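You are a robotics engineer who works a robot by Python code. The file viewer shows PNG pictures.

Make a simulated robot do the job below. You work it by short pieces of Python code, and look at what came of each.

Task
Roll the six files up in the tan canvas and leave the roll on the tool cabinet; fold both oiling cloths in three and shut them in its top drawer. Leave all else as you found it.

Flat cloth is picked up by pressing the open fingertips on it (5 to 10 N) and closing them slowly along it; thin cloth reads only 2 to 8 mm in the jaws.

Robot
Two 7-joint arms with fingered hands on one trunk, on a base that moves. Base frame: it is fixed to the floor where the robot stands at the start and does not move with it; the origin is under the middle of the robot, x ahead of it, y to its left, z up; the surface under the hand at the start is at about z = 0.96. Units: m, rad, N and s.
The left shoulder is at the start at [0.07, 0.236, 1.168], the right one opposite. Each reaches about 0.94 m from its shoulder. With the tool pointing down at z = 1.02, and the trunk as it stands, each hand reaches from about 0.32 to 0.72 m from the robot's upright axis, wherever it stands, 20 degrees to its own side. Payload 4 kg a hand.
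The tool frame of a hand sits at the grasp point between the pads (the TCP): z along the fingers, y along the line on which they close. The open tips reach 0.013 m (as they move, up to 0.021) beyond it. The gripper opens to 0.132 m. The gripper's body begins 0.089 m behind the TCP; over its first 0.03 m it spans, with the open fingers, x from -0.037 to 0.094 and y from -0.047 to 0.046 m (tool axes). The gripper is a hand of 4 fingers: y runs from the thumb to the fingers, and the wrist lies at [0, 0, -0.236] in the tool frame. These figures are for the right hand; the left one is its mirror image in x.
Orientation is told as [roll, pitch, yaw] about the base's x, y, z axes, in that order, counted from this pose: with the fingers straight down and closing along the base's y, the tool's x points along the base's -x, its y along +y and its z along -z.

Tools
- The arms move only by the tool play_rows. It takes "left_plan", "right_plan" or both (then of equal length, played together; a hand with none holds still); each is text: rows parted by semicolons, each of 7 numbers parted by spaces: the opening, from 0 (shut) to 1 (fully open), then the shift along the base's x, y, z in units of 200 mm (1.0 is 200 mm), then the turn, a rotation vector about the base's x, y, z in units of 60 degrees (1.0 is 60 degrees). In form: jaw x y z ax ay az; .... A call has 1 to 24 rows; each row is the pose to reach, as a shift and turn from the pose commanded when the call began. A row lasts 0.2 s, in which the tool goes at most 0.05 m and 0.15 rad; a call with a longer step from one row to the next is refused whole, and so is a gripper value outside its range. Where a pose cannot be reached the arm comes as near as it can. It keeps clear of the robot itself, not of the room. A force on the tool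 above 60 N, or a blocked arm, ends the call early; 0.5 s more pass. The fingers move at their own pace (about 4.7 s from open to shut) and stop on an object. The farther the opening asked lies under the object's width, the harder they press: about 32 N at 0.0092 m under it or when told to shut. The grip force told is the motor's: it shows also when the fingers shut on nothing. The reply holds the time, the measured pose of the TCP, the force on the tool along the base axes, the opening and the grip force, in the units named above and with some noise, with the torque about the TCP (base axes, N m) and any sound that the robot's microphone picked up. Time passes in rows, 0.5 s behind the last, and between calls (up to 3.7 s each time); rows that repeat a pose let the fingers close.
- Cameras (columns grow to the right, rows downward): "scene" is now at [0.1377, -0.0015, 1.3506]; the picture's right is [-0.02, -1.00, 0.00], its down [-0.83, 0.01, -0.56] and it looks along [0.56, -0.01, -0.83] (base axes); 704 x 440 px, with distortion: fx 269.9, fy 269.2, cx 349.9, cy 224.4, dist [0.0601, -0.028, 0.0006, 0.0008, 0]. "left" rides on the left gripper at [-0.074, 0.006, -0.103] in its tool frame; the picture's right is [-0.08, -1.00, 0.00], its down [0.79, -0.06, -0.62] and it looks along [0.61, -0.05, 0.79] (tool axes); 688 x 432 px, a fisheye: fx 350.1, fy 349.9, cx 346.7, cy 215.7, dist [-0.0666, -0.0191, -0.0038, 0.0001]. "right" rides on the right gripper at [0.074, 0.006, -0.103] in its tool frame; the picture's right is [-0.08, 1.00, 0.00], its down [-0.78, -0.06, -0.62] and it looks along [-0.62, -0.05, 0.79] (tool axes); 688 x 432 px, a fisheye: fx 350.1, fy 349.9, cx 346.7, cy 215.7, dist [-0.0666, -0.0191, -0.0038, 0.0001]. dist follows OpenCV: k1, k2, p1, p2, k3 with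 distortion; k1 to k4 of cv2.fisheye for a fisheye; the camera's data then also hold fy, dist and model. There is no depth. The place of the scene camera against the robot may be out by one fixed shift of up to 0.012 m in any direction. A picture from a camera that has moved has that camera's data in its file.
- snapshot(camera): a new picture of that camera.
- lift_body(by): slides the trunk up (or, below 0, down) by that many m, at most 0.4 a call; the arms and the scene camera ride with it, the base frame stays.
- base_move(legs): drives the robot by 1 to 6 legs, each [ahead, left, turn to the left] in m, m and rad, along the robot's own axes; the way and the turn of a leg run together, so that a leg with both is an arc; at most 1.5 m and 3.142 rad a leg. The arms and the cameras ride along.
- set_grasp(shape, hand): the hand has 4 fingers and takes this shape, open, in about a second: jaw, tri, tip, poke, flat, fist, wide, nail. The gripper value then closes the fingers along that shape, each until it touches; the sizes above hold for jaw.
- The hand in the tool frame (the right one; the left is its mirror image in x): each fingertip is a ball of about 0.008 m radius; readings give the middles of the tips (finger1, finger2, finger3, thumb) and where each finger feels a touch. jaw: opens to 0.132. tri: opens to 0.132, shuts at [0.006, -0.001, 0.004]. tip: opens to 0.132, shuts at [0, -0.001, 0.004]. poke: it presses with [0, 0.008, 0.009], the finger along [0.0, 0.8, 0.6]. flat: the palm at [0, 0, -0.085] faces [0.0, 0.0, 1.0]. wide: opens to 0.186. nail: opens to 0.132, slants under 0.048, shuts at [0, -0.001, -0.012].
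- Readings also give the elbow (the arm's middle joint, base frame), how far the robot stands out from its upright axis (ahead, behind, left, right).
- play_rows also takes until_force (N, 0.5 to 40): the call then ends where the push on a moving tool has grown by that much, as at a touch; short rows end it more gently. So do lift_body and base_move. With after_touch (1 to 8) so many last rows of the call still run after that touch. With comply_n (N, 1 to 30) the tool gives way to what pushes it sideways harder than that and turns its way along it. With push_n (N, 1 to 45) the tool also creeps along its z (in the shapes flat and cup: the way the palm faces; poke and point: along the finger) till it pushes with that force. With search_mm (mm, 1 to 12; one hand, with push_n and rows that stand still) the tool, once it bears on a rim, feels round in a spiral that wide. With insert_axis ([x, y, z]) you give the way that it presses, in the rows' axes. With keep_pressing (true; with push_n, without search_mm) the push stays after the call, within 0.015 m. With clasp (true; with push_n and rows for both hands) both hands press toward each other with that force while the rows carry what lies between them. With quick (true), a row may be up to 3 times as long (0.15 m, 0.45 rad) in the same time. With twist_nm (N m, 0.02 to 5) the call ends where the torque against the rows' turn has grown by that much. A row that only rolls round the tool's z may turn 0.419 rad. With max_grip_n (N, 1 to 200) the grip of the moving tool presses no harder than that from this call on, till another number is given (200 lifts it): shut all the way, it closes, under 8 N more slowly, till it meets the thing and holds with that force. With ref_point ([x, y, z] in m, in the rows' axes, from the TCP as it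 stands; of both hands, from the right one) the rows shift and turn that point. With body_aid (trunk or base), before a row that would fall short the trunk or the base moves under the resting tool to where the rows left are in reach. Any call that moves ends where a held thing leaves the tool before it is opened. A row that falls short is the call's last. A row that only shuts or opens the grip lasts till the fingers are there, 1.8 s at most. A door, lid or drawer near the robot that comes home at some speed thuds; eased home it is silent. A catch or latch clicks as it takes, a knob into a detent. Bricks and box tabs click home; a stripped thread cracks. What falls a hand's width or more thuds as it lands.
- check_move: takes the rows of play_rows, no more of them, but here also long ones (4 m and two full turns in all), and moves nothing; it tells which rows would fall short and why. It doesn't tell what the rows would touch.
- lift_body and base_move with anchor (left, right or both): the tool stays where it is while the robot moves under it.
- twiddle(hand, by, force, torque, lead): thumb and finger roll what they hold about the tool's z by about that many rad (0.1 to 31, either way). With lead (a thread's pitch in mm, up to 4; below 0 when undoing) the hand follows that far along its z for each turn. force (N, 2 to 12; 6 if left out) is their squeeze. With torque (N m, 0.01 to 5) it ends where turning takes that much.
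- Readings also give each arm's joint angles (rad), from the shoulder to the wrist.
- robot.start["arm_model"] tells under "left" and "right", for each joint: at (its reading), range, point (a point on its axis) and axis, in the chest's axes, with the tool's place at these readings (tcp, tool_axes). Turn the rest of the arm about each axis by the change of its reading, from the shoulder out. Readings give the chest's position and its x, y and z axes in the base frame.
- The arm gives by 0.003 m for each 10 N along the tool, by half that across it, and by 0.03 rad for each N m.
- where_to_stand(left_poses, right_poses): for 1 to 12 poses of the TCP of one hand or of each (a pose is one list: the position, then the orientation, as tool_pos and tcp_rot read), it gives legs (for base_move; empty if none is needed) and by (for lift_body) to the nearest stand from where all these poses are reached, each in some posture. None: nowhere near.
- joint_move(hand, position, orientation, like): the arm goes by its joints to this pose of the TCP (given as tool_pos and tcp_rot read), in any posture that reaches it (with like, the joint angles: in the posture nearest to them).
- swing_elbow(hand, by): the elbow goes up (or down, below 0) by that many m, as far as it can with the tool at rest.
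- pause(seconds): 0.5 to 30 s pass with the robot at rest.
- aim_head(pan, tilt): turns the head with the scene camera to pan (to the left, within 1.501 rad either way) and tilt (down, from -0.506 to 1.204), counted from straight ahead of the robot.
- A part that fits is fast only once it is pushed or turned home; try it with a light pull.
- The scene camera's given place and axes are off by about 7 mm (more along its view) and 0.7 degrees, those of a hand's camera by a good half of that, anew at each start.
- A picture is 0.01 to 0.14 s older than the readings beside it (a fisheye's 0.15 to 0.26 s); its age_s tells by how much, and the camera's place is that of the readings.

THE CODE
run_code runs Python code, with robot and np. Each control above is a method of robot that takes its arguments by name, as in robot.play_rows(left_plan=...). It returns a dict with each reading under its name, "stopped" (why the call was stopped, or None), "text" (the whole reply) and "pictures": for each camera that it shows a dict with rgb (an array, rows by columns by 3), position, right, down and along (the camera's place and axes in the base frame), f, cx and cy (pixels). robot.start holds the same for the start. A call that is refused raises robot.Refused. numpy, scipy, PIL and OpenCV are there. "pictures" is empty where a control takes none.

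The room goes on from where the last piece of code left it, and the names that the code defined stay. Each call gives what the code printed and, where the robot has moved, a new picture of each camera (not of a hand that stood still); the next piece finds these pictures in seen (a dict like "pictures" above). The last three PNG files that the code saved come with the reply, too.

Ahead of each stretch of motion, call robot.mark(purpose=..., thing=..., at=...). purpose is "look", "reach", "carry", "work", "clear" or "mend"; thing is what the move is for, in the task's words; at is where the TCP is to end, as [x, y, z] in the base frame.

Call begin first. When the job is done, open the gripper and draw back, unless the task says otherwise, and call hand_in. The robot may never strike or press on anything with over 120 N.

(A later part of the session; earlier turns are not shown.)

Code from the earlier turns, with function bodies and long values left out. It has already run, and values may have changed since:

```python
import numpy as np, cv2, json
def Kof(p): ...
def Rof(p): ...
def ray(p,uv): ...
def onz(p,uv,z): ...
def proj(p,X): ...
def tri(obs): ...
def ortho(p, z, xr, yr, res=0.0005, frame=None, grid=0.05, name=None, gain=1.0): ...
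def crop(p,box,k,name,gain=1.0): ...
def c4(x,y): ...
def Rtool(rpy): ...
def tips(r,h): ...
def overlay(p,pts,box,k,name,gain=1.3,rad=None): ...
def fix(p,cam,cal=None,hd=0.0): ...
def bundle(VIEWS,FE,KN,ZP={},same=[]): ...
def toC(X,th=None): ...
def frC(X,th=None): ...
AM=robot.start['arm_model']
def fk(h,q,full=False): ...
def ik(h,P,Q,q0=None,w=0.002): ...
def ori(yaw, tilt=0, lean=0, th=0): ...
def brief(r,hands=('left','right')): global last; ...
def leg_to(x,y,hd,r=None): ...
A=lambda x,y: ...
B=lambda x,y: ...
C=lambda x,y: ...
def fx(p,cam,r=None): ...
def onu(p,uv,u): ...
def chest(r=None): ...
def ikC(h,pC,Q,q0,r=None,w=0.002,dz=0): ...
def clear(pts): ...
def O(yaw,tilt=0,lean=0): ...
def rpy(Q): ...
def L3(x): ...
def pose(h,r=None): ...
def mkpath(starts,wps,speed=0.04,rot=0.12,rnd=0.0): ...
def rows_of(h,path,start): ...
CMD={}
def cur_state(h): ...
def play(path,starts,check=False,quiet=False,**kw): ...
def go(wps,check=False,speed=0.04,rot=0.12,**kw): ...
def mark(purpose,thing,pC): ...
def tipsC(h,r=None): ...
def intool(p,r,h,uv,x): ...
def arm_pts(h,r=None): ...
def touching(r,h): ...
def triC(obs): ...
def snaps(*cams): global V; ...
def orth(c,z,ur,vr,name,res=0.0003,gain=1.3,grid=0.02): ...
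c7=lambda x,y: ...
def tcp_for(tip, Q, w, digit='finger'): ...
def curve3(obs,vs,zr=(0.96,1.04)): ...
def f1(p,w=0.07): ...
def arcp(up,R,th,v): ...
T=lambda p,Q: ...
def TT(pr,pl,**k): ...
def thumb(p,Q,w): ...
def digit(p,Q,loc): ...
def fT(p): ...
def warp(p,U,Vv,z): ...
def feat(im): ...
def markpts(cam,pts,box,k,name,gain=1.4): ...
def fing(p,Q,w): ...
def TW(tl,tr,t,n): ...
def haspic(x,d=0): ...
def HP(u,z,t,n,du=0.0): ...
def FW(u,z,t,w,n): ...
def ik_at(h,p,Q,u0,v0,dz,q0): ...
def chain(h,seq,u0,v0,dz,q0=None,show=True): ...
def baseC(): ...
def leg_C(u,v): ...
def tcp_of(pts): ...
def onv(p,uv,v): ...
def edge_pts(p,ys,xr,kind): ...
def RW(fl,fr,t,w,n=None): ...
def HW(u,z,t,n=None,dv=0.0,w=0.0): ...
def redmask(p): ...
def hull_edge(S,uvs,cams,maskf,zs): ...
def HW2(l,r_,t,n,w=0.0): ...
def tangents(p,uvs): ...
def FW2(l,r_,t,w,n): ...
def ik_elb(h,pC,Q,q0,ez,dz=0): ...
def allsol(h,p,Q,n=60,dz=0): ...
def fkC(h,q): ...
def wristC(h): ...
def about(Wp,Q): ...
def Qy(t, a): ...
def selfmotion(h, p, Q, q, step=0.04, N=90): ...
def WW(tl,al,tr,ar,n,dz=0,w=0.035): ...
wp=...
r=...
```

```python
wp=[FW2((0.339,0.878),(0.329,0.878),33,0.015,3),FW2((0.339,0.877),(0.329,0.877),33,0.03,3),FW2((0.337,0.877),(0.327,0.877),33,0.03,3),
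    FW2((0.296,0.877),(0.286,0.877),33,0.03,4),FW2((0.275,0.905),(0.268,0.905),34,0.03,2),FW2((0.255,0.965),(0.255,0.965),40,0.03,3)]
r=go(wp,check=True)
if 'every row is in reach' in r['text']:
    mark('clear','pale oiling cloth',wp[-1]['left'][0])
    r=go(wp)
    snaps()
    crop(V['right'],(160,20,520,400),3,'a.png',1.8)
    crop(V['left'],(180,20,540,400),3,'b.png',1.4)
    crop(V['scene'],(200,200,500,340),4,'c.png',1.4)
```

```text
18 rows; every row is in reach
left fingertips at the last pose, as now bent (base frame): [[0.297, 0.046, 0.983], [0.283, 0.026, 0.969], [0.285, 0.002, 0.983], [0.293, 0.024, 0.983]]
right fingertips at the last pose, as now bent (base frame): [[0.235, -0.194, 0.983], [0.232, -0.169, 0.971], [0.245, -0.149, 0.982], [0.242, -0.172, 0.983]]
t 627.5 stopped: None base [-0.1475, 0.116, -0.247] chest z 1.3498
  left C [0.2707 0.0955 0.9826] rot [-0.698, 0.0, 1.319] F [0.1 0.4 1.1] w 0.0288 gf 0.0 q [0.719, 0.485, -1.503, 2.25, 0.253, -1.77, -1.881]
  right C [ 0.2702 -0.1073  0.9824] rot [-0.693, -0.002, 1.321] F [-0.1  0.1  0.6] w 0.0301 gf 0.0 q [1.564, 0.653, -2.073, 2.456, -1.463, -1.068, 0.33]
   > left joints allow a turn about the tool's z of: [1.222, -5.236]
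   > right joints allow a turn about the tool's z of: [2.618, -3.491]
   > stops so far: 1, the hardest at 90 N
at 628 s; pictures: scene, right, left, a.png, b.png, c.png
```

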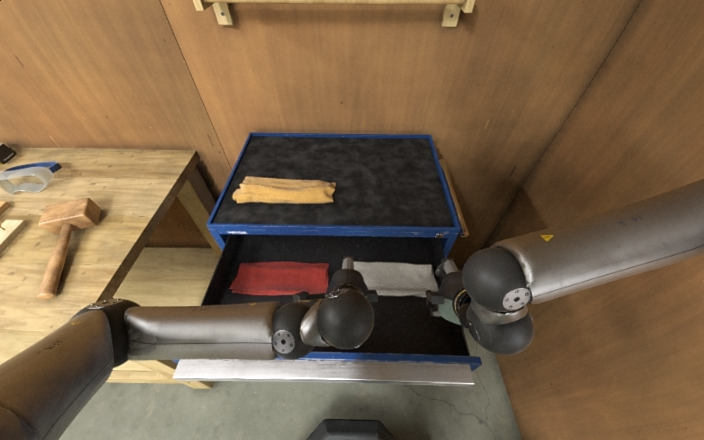

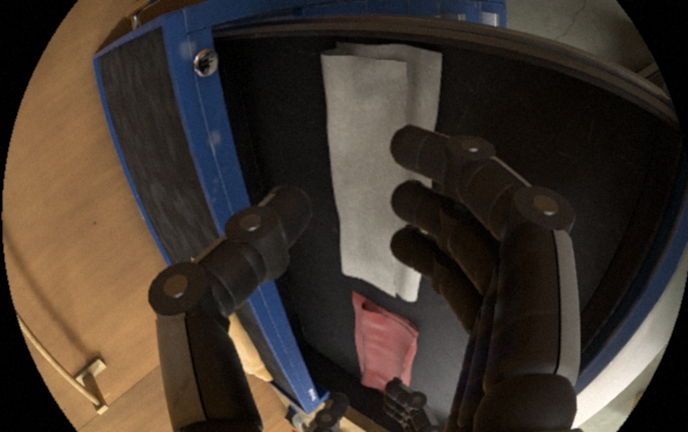

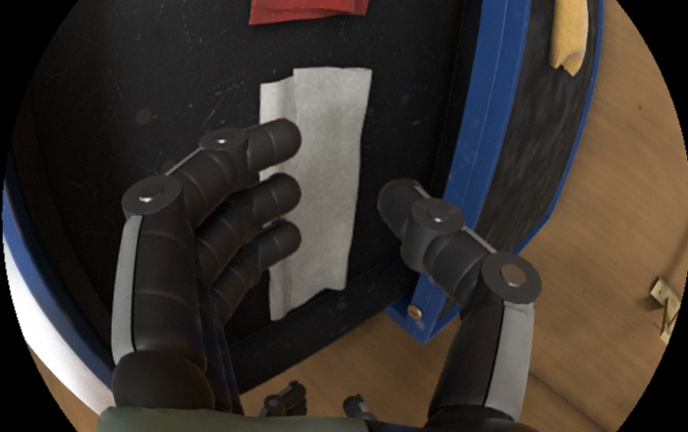

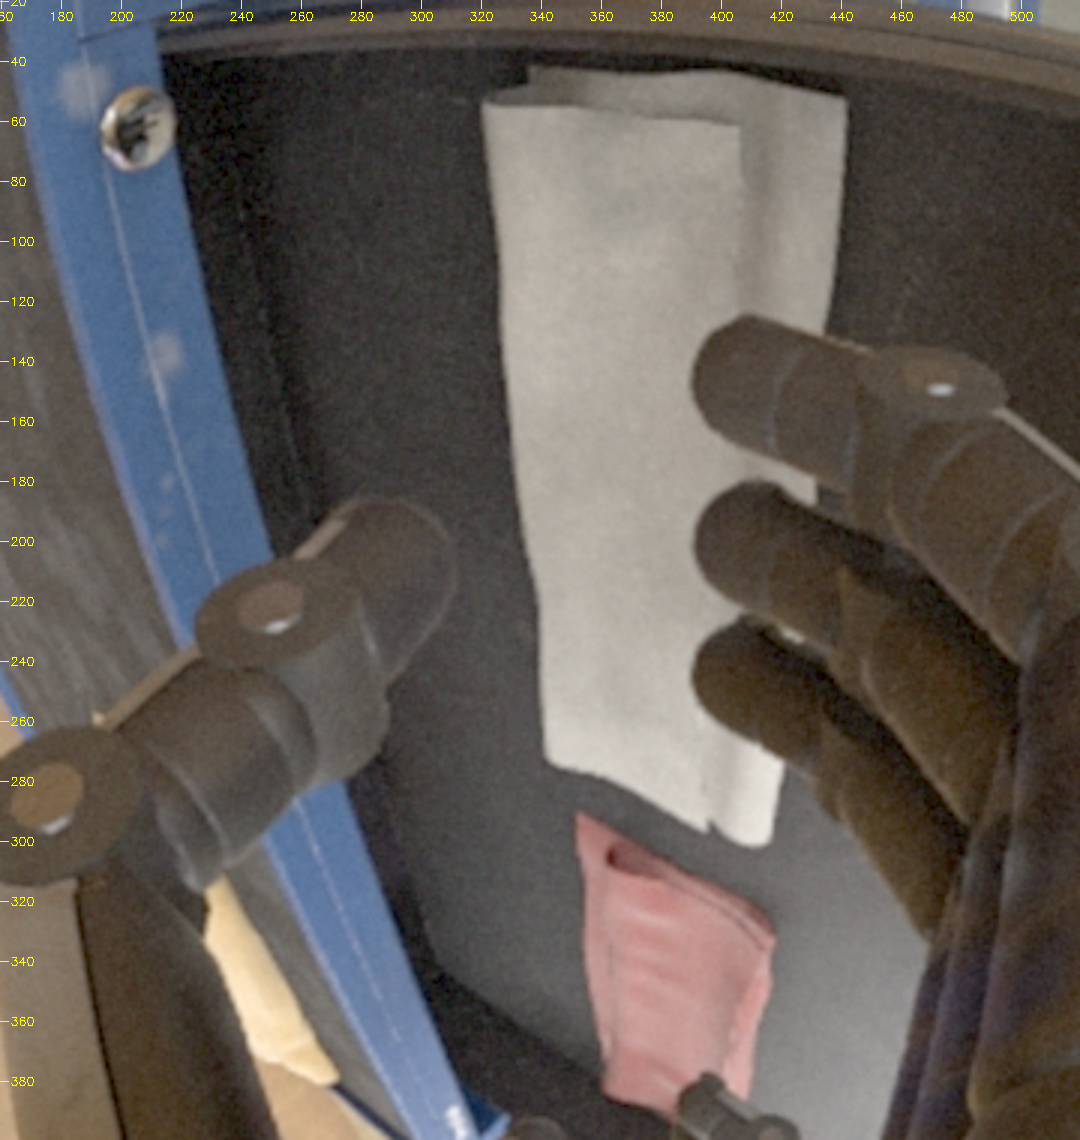

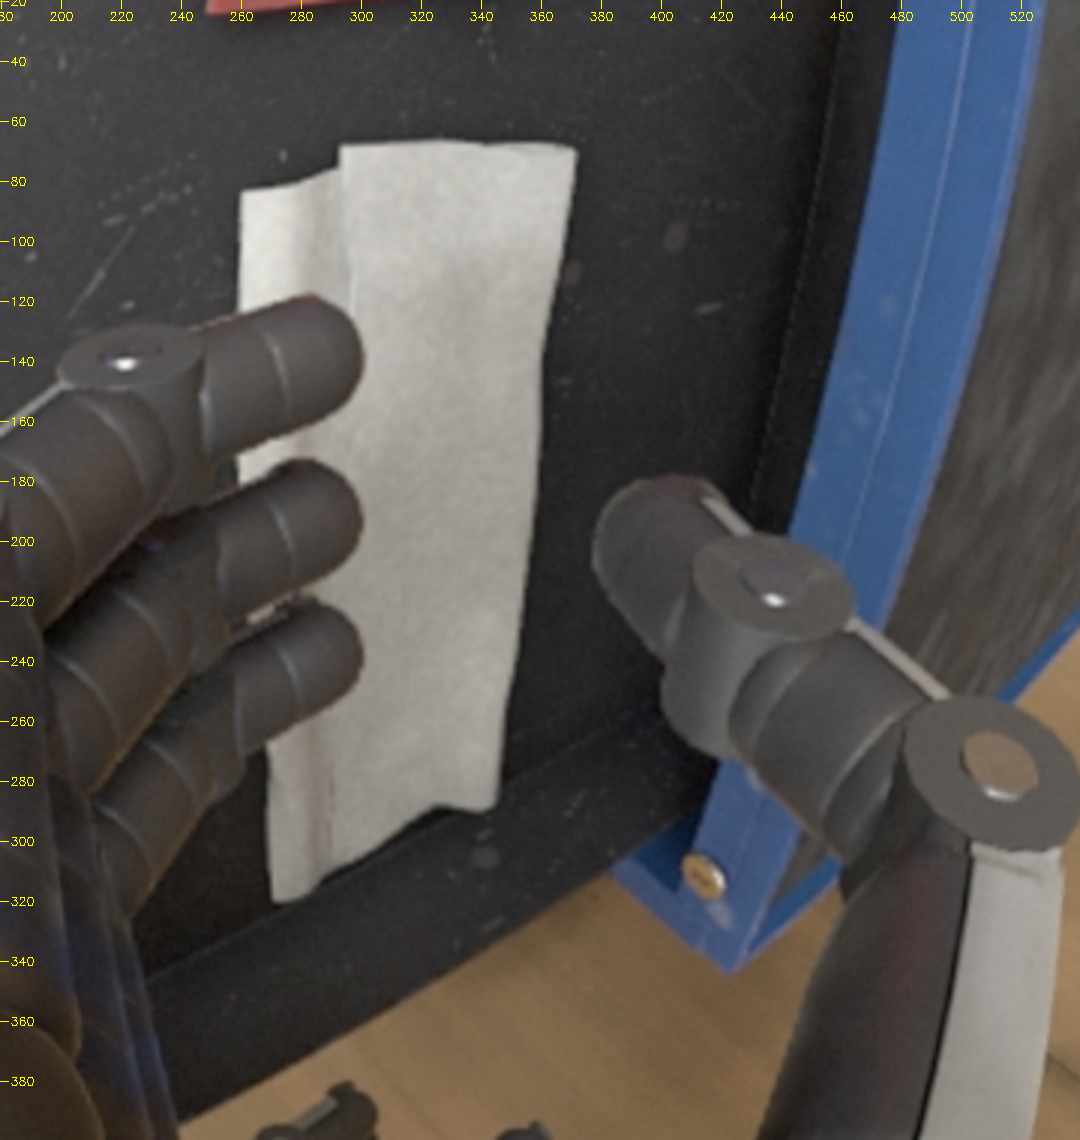

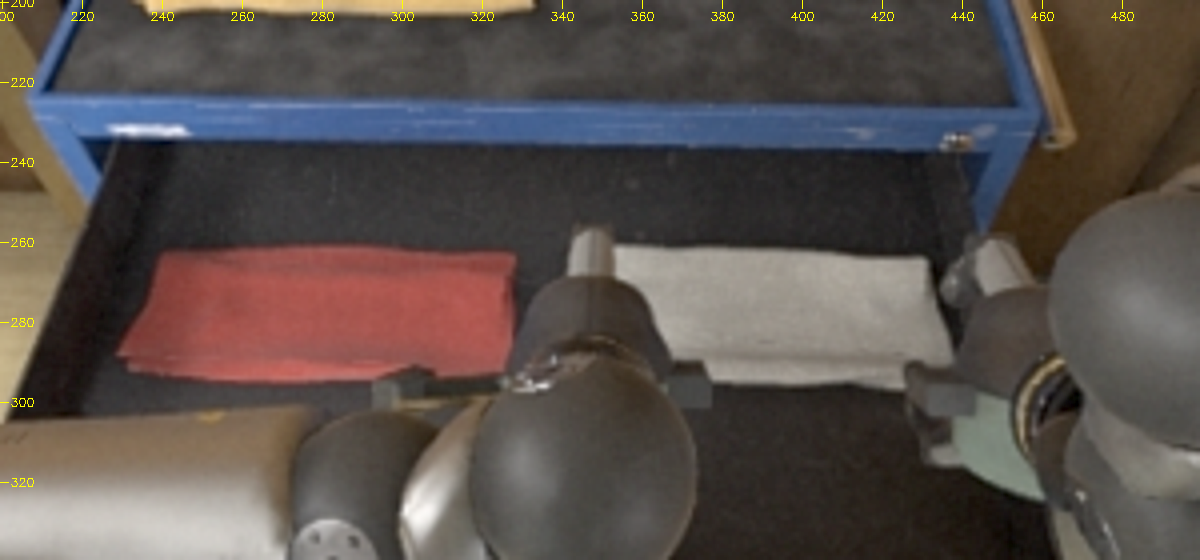

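```python
print('L near fold',toC(onz(V['left'],(260,84),0.858)),'top hem',toC(onz(V['left'],(293,68),0.860)),'far fold',toC(onz(V['left'],(371.5,69),0.859)))
print('R near fold',toC(onz(V['right'],(442,53),0.858)),'top hem',toC(onz(V['right'],(406,61),0.860)),'far fold',toC(onz(V['right'],(320.5,54),0.859)),'bottom hem',toC(onz(V['right'],(336,42),0.853)))
print('tri R top hem',triC([(V['right'],(406,61)),(V['left'],(290,307))]),'R near',triC([(V['right'],(442,53)),(V['left'],(271,320))]),'R far',triC([(V['right'],(320.5,54)),(V['left'],(345,289)),(V['scene'],(431,264))]))
print('tri L top hem',triC([(V['right'],(395,297)),(V['left'],(293,68))]),'L near',triC([(V['right'],(416,300)),(V['left'],(260,84))]),'L far',triC([(V['right'],(342,274)),(V['left'],(371.5,69))]))
orth('left',0.859,(0.26,0.44),(-0.18,0.20),'a.png',0.0004,1.3)
orth('right',0.859,(0.26,0.44),(-0.18,0.20),'b.png',0.0004,1.6)
orth('scene',0.859,(0.26,0.44),(-0.18,0.44),'c.png',0.0005,1.3)
```

```text
L near fold [0.3025 0.105  0.858 ] top hem [0.3269 0.1131 0.86  ] far fold [0.4034 0.1042 0.859 ]
R near fold [ 0.2939 -0.1432  0.858 ] top hem [ 0.3194 -0.1339  0.86  ] far fold [ 0.3985 -0.132   0.859 ] bottom hem [ 0.3863 -0.1417  0.853 ]
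tri R top hem (array([ 0.318 , -0.1346,  0.8623]), [0.0, 0.0]) R near (array([ 0.2936, -0.1435,  0.8597]), [0.0004, 0.0004]) R far (array([ 0.3858, -0.1355,  0.8753]), [0.0024, 0.0015, 0.0033])
tri L top hem (array([0.327 , 0.1129, 0.859 ]), [0.0005, 0.0005]) L near (array([0.303 , 0.1044, 0.8557]), [0.0006, 0.0006]) L far (array([0.3924, 0.1077, 0.8695]), [0.0003, 0.0003])
at 628 s; pictures: a.png, b.png, c.png
```

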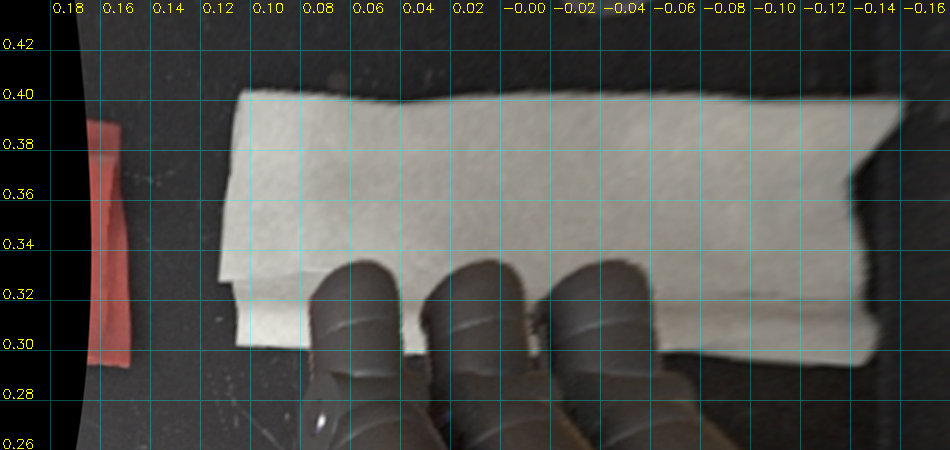

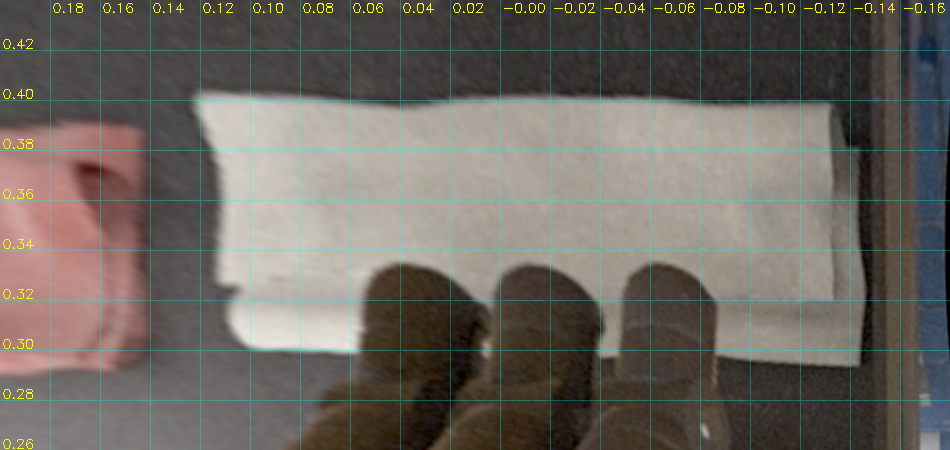

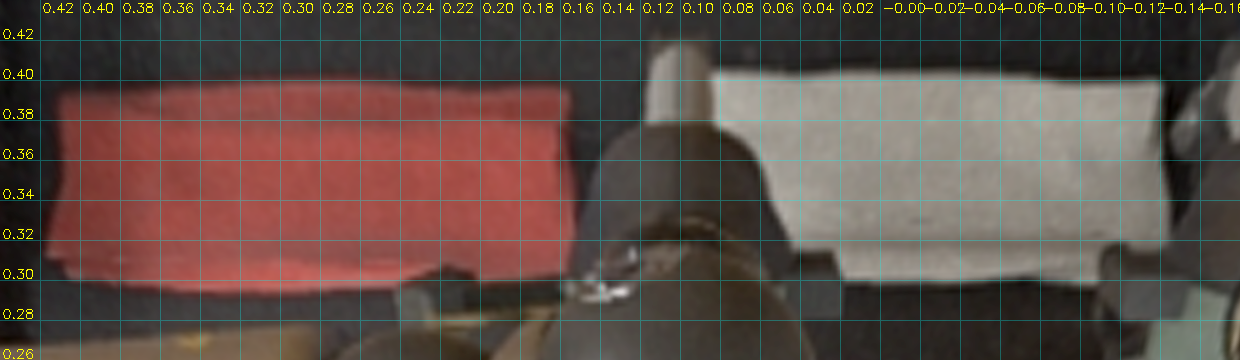

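```python
print(last['stands out'],baseC())
for u0 in (-0.172,-0.25,-0.30,-0.35):
    for vv in (0.14,0.25,0.36):
        for t0,t1 in ((10,45),(30,50),(45,55)):
            seq=[((0.27+u0+0.172,0.096,0.983),(90,40)),((0.06,vv,0.975),(90,t0)),((0.055,vv,0.915),(90,t0)),((0.2,vv,0.915),(90,(t0+t1)/2)),((0.40,vv,0.915),(90,t1))]
            out=chain('left',seq,u0,0.076,0,show=False)
            lo,hi=np.array(AM['left']['range']).T
            print(u0,vv,t0,t1,'err %.3f %.3f'%(max(o[0] for o in out),max(o[1] for o in out)),'margin %.2f'%min(min((o[2]-lo).min(),(hi-o[2]).min()) for o in out),'q6 %.2f'%min(o[2][5] for o in out))
```

```text
[0.48, 0.29, 0.43, 0.5] (np.float64(-0.1716179819750192), np.float64(0.07589149005535459), np.float64(0.003059824784874321))
-0.172 0.14 10 45 err 0.038 0.030 margin 0.02 q6 -1.99
-0.172 0.14 30 50 err 0.038 0.008 margin 0.02 q6 -1.99
-0.172 0.14 45 55 err 0.039 0.097 margin 0.02 q6 -1.99
-0.172 0.25 10 45 err 0.069 0.090 margin 0.02 q6 -1.99
-0.172 0.25 30 50 err 0.070 0.194 margin 0.02 q6 -1.99
-0.172 0.25 45 55 err 0.068 0.029 margin 0.02 q6 -1.99
-0.172 0.36 10 45 err 0.074 0.215 margin 0.02 q6 -1.99
-0.172 0.36 30 50 err 0.074 0.211 margin 0.02 q6 -1.99
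-0.172 0.36 45 55 err 0.071 0.043 margin 0.02 q6 -1.99
-0.25 0.14 10 45 err 0.010 0.089 margin 0.02 q6 -1.99
-0.25 0.14 30 50 err 0.004 0.016 margin 0.02 q6 -1.99
-0.25 0.14 45 55 err 0.003 0.000 margin 0.02 q6 -1.99
-0.25 0.25 10 45 err 0.032 0.003 margin 0.02 q6 -1.99
-0.25 0.25 30 50 err 0.044 0.149 margin 0.02 q6 -1.87
-0.25 0.25 45 55 err 0.034 0.112 margin 0.02 q6 -1.99
-0.25 0.36 10 45 err 0.035 0.119 margin 0.02 q6 -1.99
-0.25 0.36 30 50 err 0.063 0.163 margin 0.02 q6 -1.76
-0.25 0.36 45 55 err 0.036 0.131 margin 0.02 q6 -1.99
-0.3 0.14 10 45 err 0.010 0.091 margin 0.02 q6 -1.99
-0.3 0.14 30 50 err 0.000 0.000 margin 0.07 q6 -1.86
-0.3 0.14 45 55 err 0.000 0.000 margin 0.06 q6 -1.85
-0.3 0.25 10 45 err 0.007 0.062 margin 0.02 q6 -1.99
-0.3 0.25 30 50 err 0.022 0.060 margin 0.02 q6 -1.76
-0.3 0.25 45 55 err 0.023 0.061 margin 0.02 q6 -1.76
-0.3 0.36 10 45 err 0.013 0.125 margin 0.02 q6 -1.99
-0.3 0.36 30 50 err 0.032 0.151 margin 0.02 q6 -1.76
-0.3 0.36 45 55 err 0.027 0.179 margin 0.02 q6 -1.76
-0.35 0.14 10 45 err 0.010 0.085 margin 0.02 q6 -1.99
-0.35 0.14 30 50 err 0.000 0.000 margin 0.17 q6 -1.82
-0.35 0.14 45 55 err 0.000 0.000 margin 0.14 q6 -1.76
-0.35 0.25 10 45 err 0.008 0.072 margin 0.02 q6 -1.99
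-0.35 0.25 30 50 err 0.000 0.000 margin 0.02 q6 -1.76
-0.35 0.25 45 55 err 0.002 0.003 margin 0.02 q6 -1.76
-0.35 0.36 10 45 err 0.012 0.111 margin 0.02 q6 -1.99
-0.35 0.36 30 50 err 0.007 0.081 margin 0.02 q6 -1.76
-0.35 0.36 45 55 err 0.008 0.013 margin 0.02 q6 -1.76
at 628 s; pictures: none, as the robot has not moved
```

```python
leg=leg_C(-0.33,0.08); print(leg)
mark('reach','top drawer',pose('left')[0]+np.array([-0.158,0,0]))
r=robot.base_move(legs=[leg]); brief(r); CMD.clear(); print(baseC())
snaps()
crop(V['scene'],(180,130,520,360),3,'a.png',1.3)
```

```text
[-0.1583756087933467, 0.004350817351257342, -0.003059824784874543]
t 629.5 stopped: None base [-0.3045, 0.1617, -0.246] chest z 1.3496
  left C [0.1106 0.0981 0.9823] rot [-0.698, 0.0, 1.316] F [ 0.5 -0.1  1. ] w 0.0288 gf 0.0 q [0.717, 0.485, -1.503, 2.25, 0.255, -1.768, -1.885]
  right C [ 0.1083 -0.1043  0.9823] rot [-0.695, 0.0, 1.318] F [-0.2  0.5  0.7] w 0.0301 gf 0.1 q [1.564, 0.651, -2.075, 2.456, -1.466, -1.068, 0.335]
   > stops so far: 1, the hardest at 90 N
(np.float64(-0.3350439180890127), np.float64(0.0813185892128177), np.float64(0.004059824784874322))
at 630 s; pictures: scene, right, left, a.png
```

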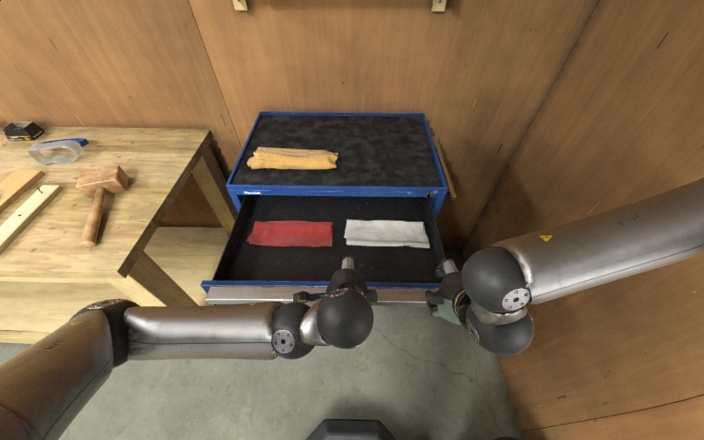

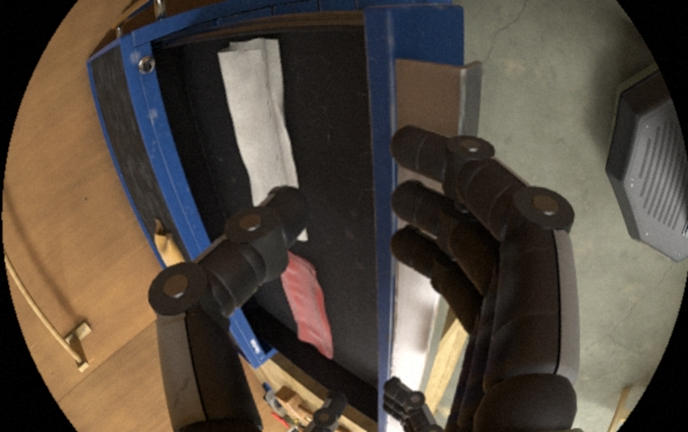

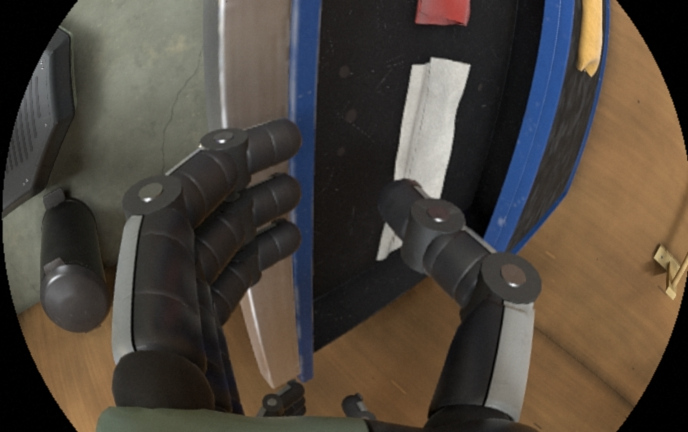

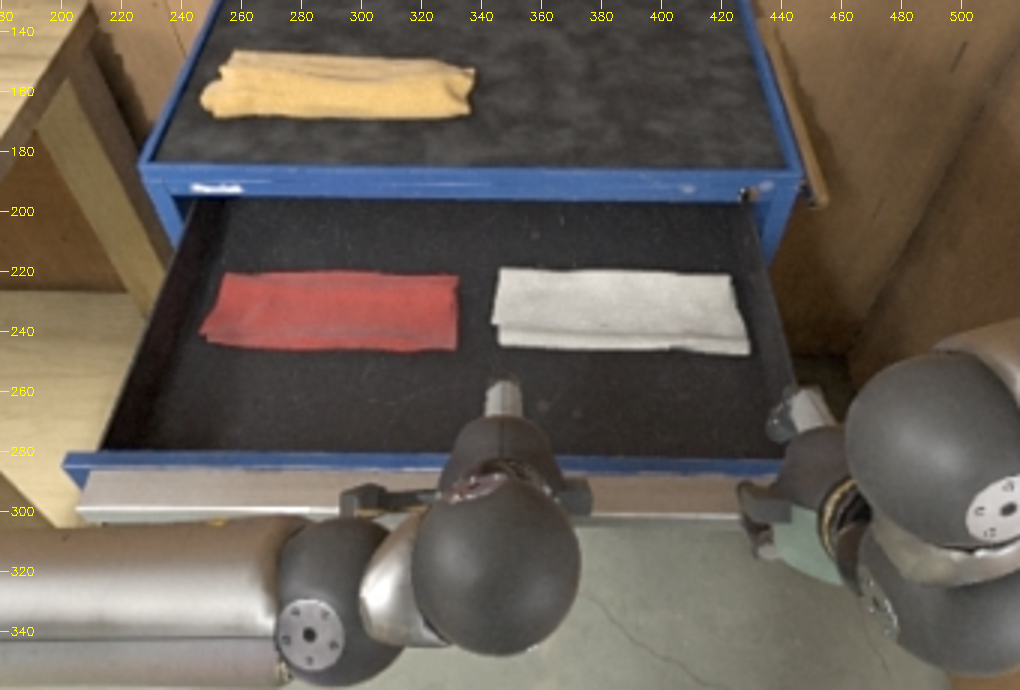

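```python
crop(V['right'],(350,0,510,140),6,'a.png',1.3)
crop(V['left'],(220,300,340,410),7,'b.png',1.3)
print('lip front top',triC([(V['right'],(461,66)),(V['left'],(272,386))]),'lip back top',triC([(V['right'],(396,59)),(V['left'],(299,374))]))
print('scene lip left end',toC(onz(V['scene'],[(206,299),(350,301),(420,302)],0.924)).round(3).tolist())
def LW(u,z,t,n,w=0.0,v=0.11): return dict(left=(np.array([u,v,z]),O(90,t),w),n=n)
wp=[LW(0.062,0.965,44,3,0.015,0.104),LW(0.052,0.925,46,3,0.0),LW(0.058,0.911,47,2),LW(0.08,0.911,47,2),LW(0.22,0.911,51,4),LW(0.36,0.911,55,4),LW(0.40,0.911,55,2)]
r=go(wp,check=True)
```

```text
lip front top (array([ 0.0915, -0.1501,  0.9243]), [0.0008, 0.0008]) lip back top (array([ 0.1216, -0.1492,  0.9281]), [0.0003, 0.0003])
scene lip left end [[0.092, 0.432, 0.924], [0.091, 0.093, 0.924], [0.092, -0.071, 0.924]]
20 rows; every row is in reach
left fingertips at the last pose, as now bent (base frame): [[0.412, 0.032, 0.889], [0.407, 0.01, 0.889], [0.401, -0.012, 0.889], [0.432, 0.003, 0.928]]
at 630 s; pictures: scene, a.png, b.png
```

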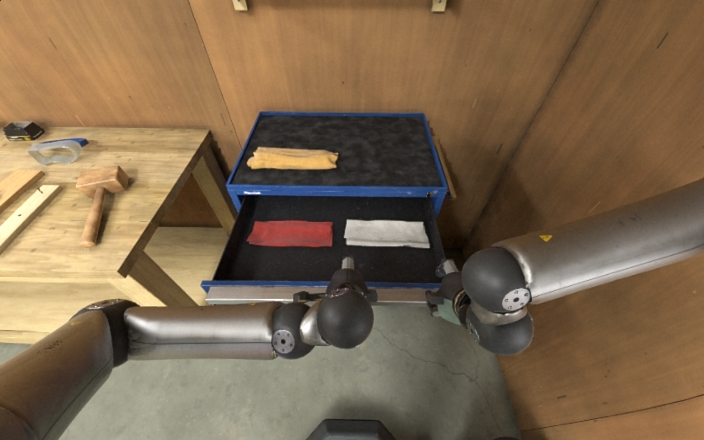

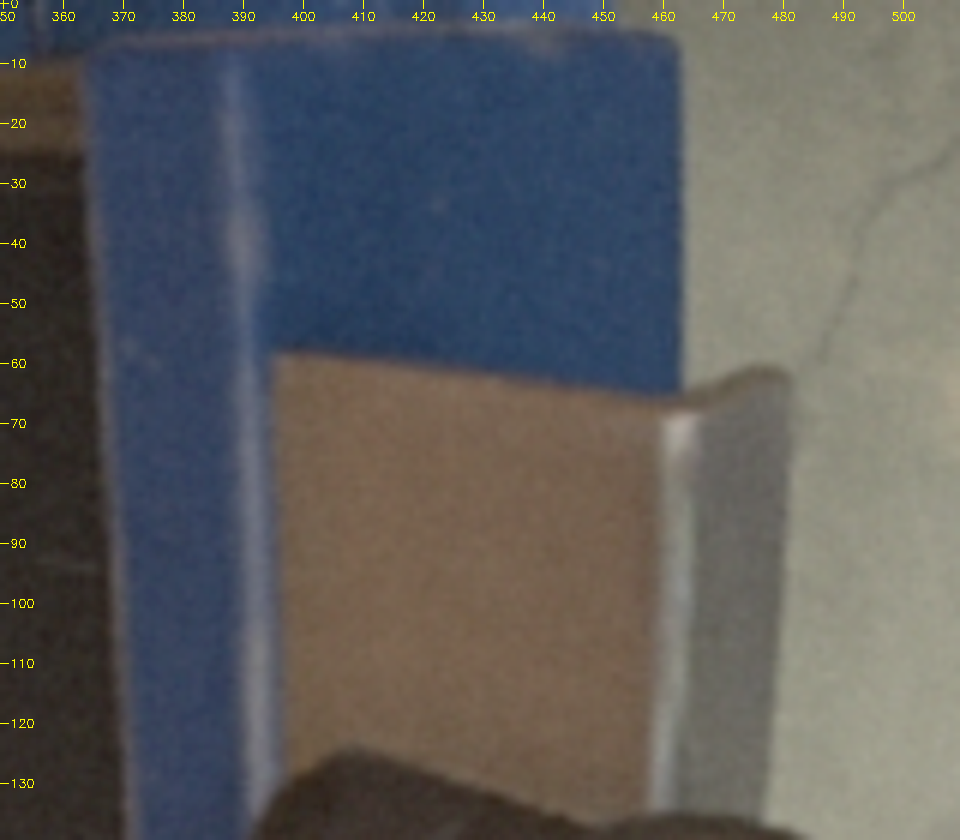

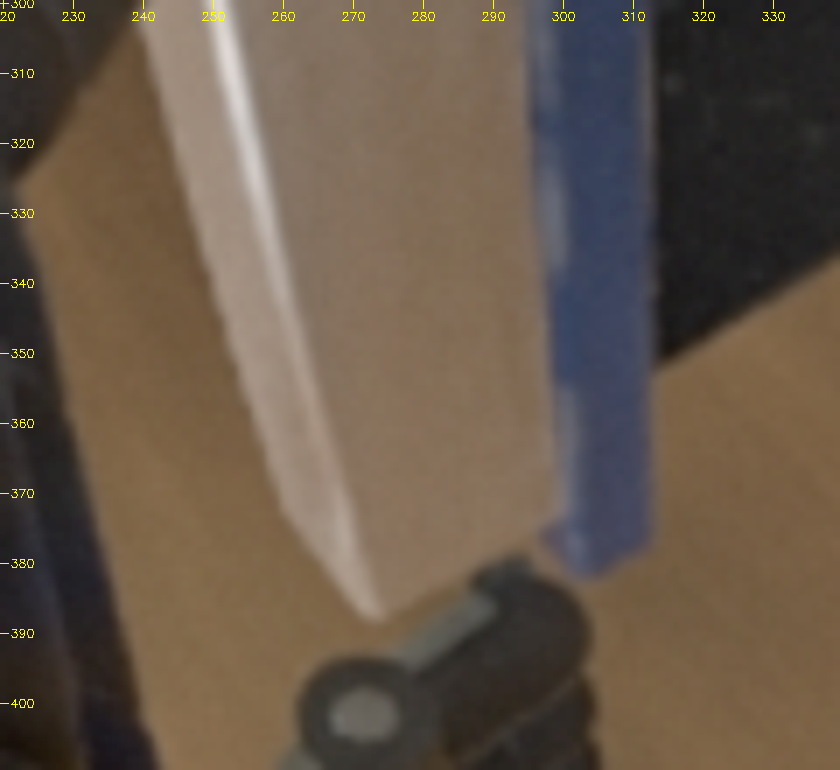

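```python
wp=[LW(0.062,0.965,44,3,0.015,0.104),LW(0.052,0.927,46,3,0.0),LW(0.058,0.912,47,2)]
mark('reach','top drawer',wp[-1]['left'][0])
r=go(wp)
print(tipsC('left'))
if r.get('stopped') is None and abs(r['left_ft_force'][0])<4:
    wp=[LW(0.08,0.912,47,3),LW(0.11,0.912,48,2),LW(0.325,0.912,54,9),LW(0.35,0.912,55,2),LW(0.36,0.912,55,2)]
    mark('work','top drawer (push shut)',wp[-1]['left'][0])
    r=go(wp)
    print(tipsC('left'))
```

```text
t 631.6 stopped: None base [-0.3043, 0.1617, -0.246] chest z 1.3498
  left C [0.0585 0.1097 0.9123] rot [-0.819, 0.0, 1.318] F [0.2 0.1 1.2] w 0.0 gf 3.3 q [1.019, 0.422, -2.046, 2.208, -0.058, -1.744, -1.086]
   > left joints allow a turn about the tool's z of: [2.269, -4.538]
   > stops so far: 1, the hardest at 90 N
[[0.0602 0.1331 0.9065]
 [0.0585 0.1103 0.9031]
 [0.0585 0.0869 0.9064]
 [0.0656 0.1096 0.9157]]
t 635.7 stopped: None base [-0.3044, 0.1617, -0.246] chest z 1.3494
  left C [0.3593 0.1101 0.9119] rot [-0.955, -0.002, 1.318] F [-3.3  1.3  0.8] w 0.0 gf 8.7 q [1.042, 0.377, -1.662, 1.496, -0.112, -1.11, -1.389]
   > left joints allow a turn about the tool's z of: [2.967, -3.491]
   > stops so far: 1, the hardest at 90 N
[[0.3623 0.1328 0.9089]
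 [0.3592 0.11   0.8994]
 [0.3619 0.0873 0.9088]
 [0.3613 0.1097 0.9126]]
at 636 s; pictures: scene, left
```

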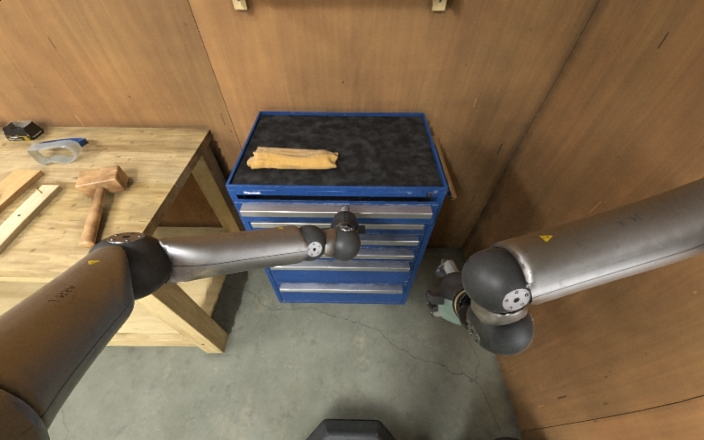

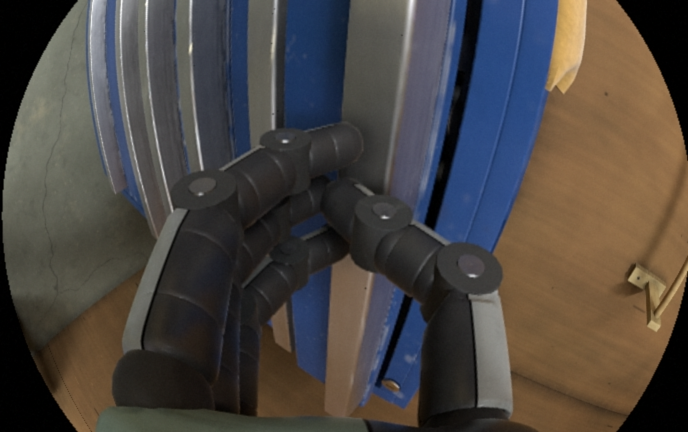

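```python
wp=[LW(0.385,0.912,55,5),LW(0.411,0.912,55,9)]
mark('work','top drawer (push shut)',np.array([0.398,0.11,0.912]))
r=go(wp,until_force=12)
CMD.clear()
print(tipsC('left'))
snaps()
crop(V['scene'],(210,130,470,320),4,'a.png',1.3)
crop(V['left'],(200,0,520,430),3,'b.png',1.3)
crop(V['right'],(100,0,420,300),3,'c.png',1.5)
```

```text
t 638.8 stopped: stopped in row 11 (left hand): the force on the tool changed by as much as was asked; the commanded pose now lies on the row's line, as far along as the tool got base [-0.3043, 0.1616, -0.246] chest z 1.3494
  left C [0.3927 0.1089 0.9114] rot [-0.955, -0.002, 1.316] F [-4.3  0.3  1.9] w 0.0 gf 5.2 q [1.051, 0.33, -1.627, 1.367, -0.145, -1.026, -1.396]
   > left joints allow a turn about the tool's z of: [2.967, -3.142]
   > heard: click
   > stops so far: 1, the hardest at 90 N
   > stopped in row 11 (left hand): the force on the tool changed by as much as was asked; the commanded pose now lies on the row's line, as far along as the tool got
[[0.3957 0.1315 0.9084]
 [0.3934 0.1089 0.9005]
 [0.3952 0.0861 0.9083]
 [0.3948 0.1086 0.9138]]
at 639 s; pictures: scene, left, a.png, b.png, c.png
```

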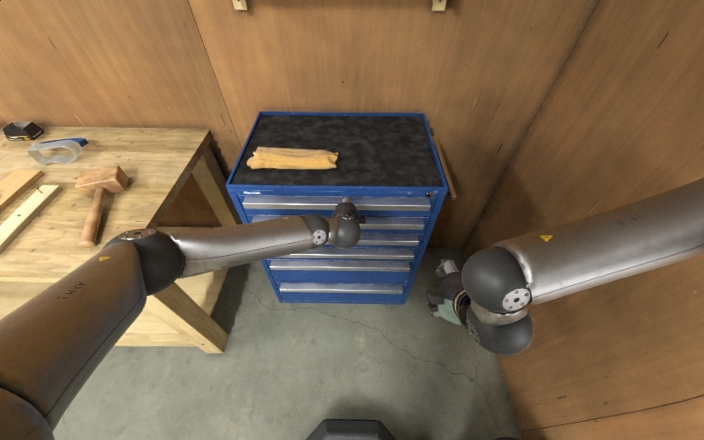

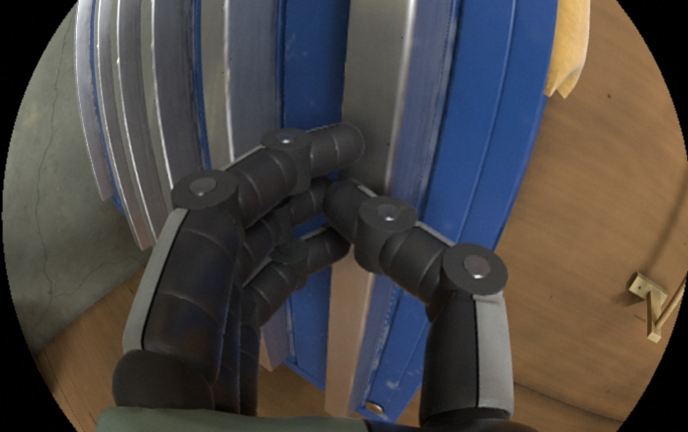

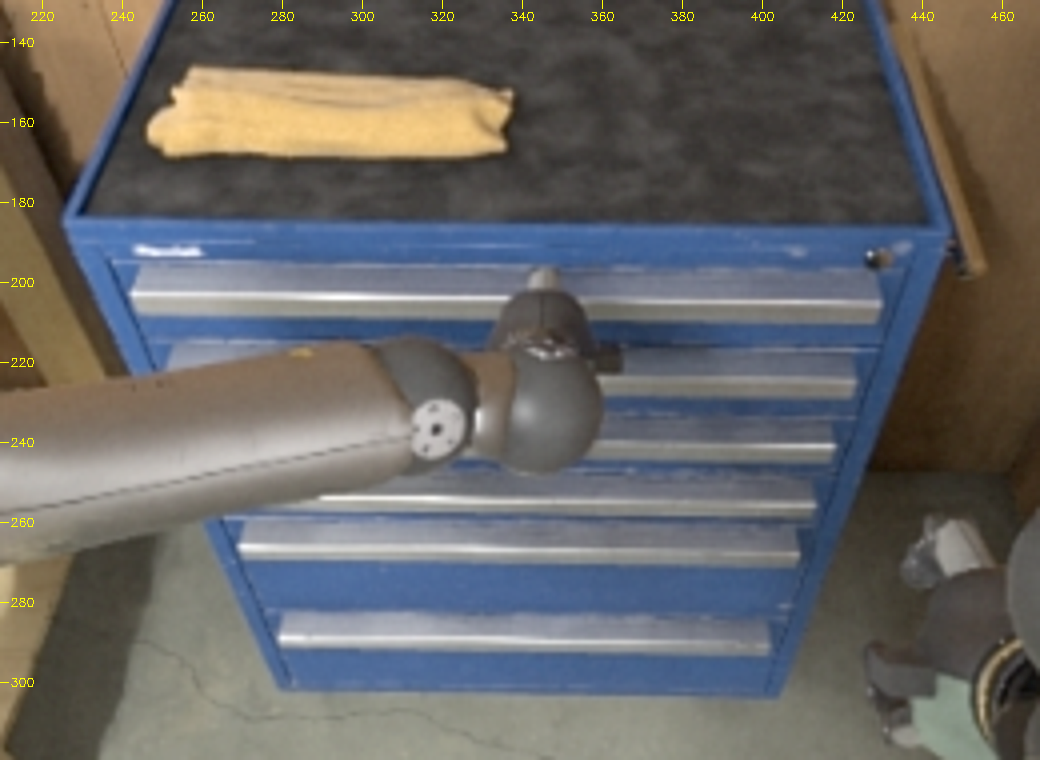

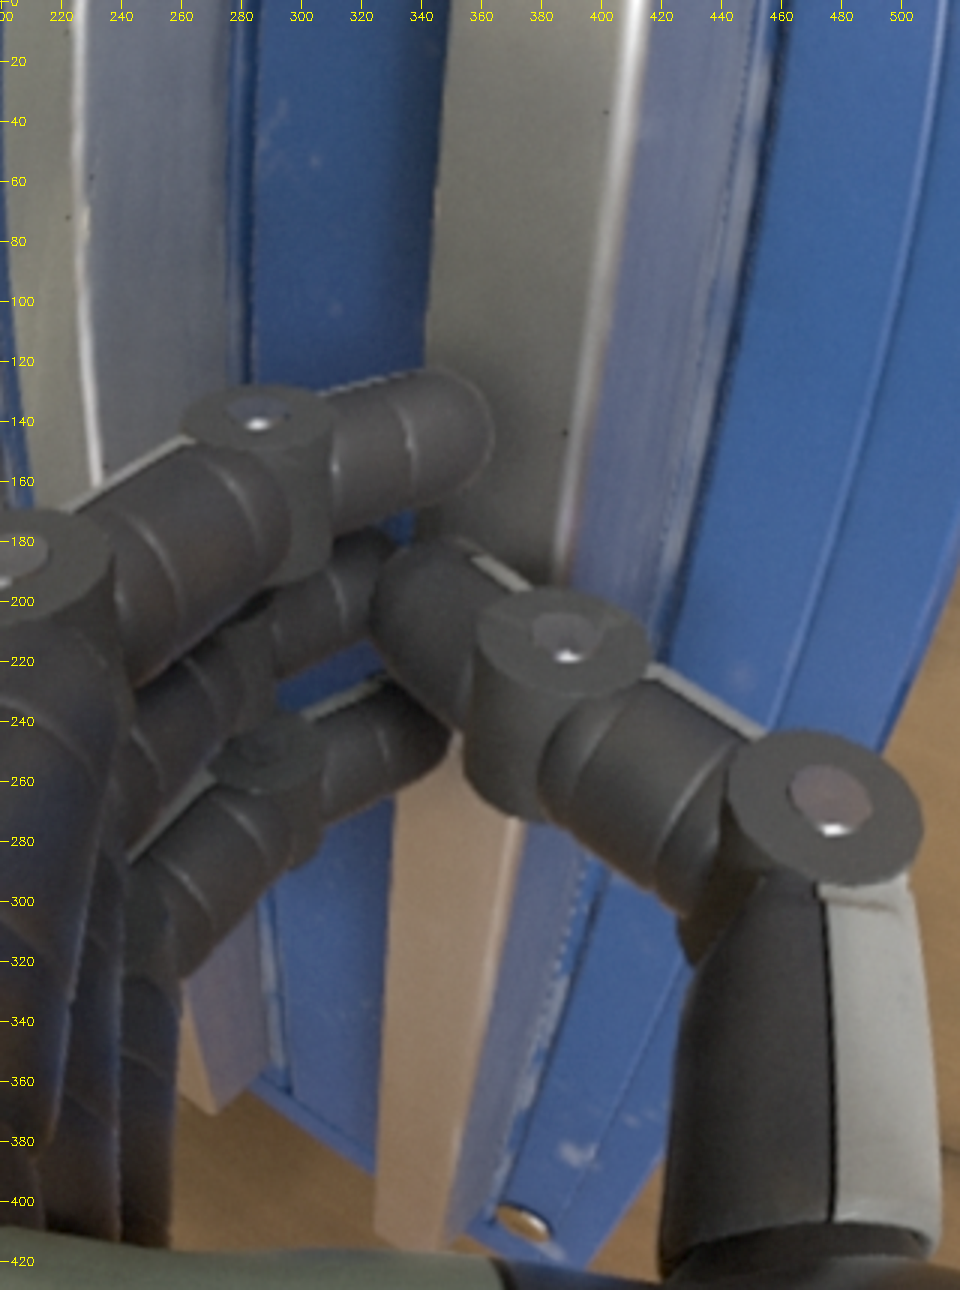

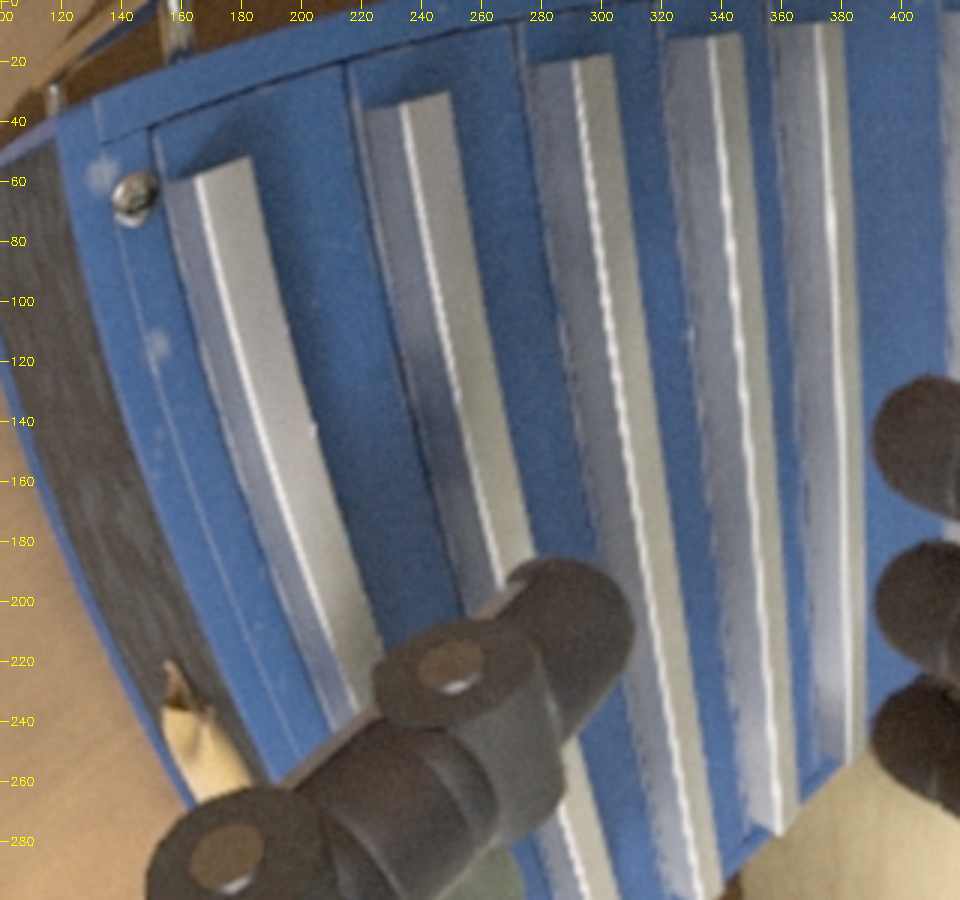

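```python
pr,Qr=pose('right')
def both(u,z,t,n,wl,wr,f):
    d=LW(u,z,t,n,wl); d['right']=(pr+np.array([0.02,0,0.0])*f,Qr,wr); return d
wp=[both(0.35,0.915,55,3,0.0,0.045,0.15),both(0.27,0.945,51,8,0.05,0.09,0.55),both(0.17,0.985,45,12,0.132,0.132,1.0)]
r=go(wp,check=True)
if 'every row is in reach' in r['text']:
    mark('clear','top drawer',wp[-1]['left'][0])
    r=go(wp)
    snaps()
    crop(V['scene'],(210,100,470,320),4,'a.png',1.2)
    orth('scene',0.985,(0.44,0.72),(0.08,0.50),'b.png',0.0005,1.1)
```

```text
23 rows; every row is in reach
left fingertips at the last pose, as now bent (base frame): [[0.202, 0.087, 0.982], [0.193, 0.065, 0.974], [0.191, 0.042, 0.982], [0.196, 0.065, 0.988]]
right fingertips at the last pose, as now bent (base frame): [[0.079, -0.151, 0.963], [0.085, -0.129, 0.963], [0.091, -0.107, 0.963], [0.12, -0.138, 0.995]]
t 643.9 stopped: None base [-0.3044, 0.1617, -0.246] chest z 1.3502
  left C [0.1724 0.1108 0.9861] rot [-0.792, 0.0, 1.326] F [0.5 0.2 0.9] w 0.0719 gf 0.1 q [0.567, 0.471, -1.147, 2.152, -0.374, -1.641, -1.569]
  right C [ 0.1287 -0.1045  0.9816] rot [-0.693, 0.0, 1.318] F [0.  0.3 0.5] w 0.1135 gf 0.0 q [1.665, 0.668, -2.169, 2.409, -1.229, -1.03, 0.136]
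   > left joints allow a turn about the tool's z of: [1.92, -5.411]
   > right joints allow a turn about the tool's z of: [2.967, -3.316]
   > stops so far: 1, the hardest at 90 N
at 644 s; pictures: scene, right, left, a.png, b.png
```

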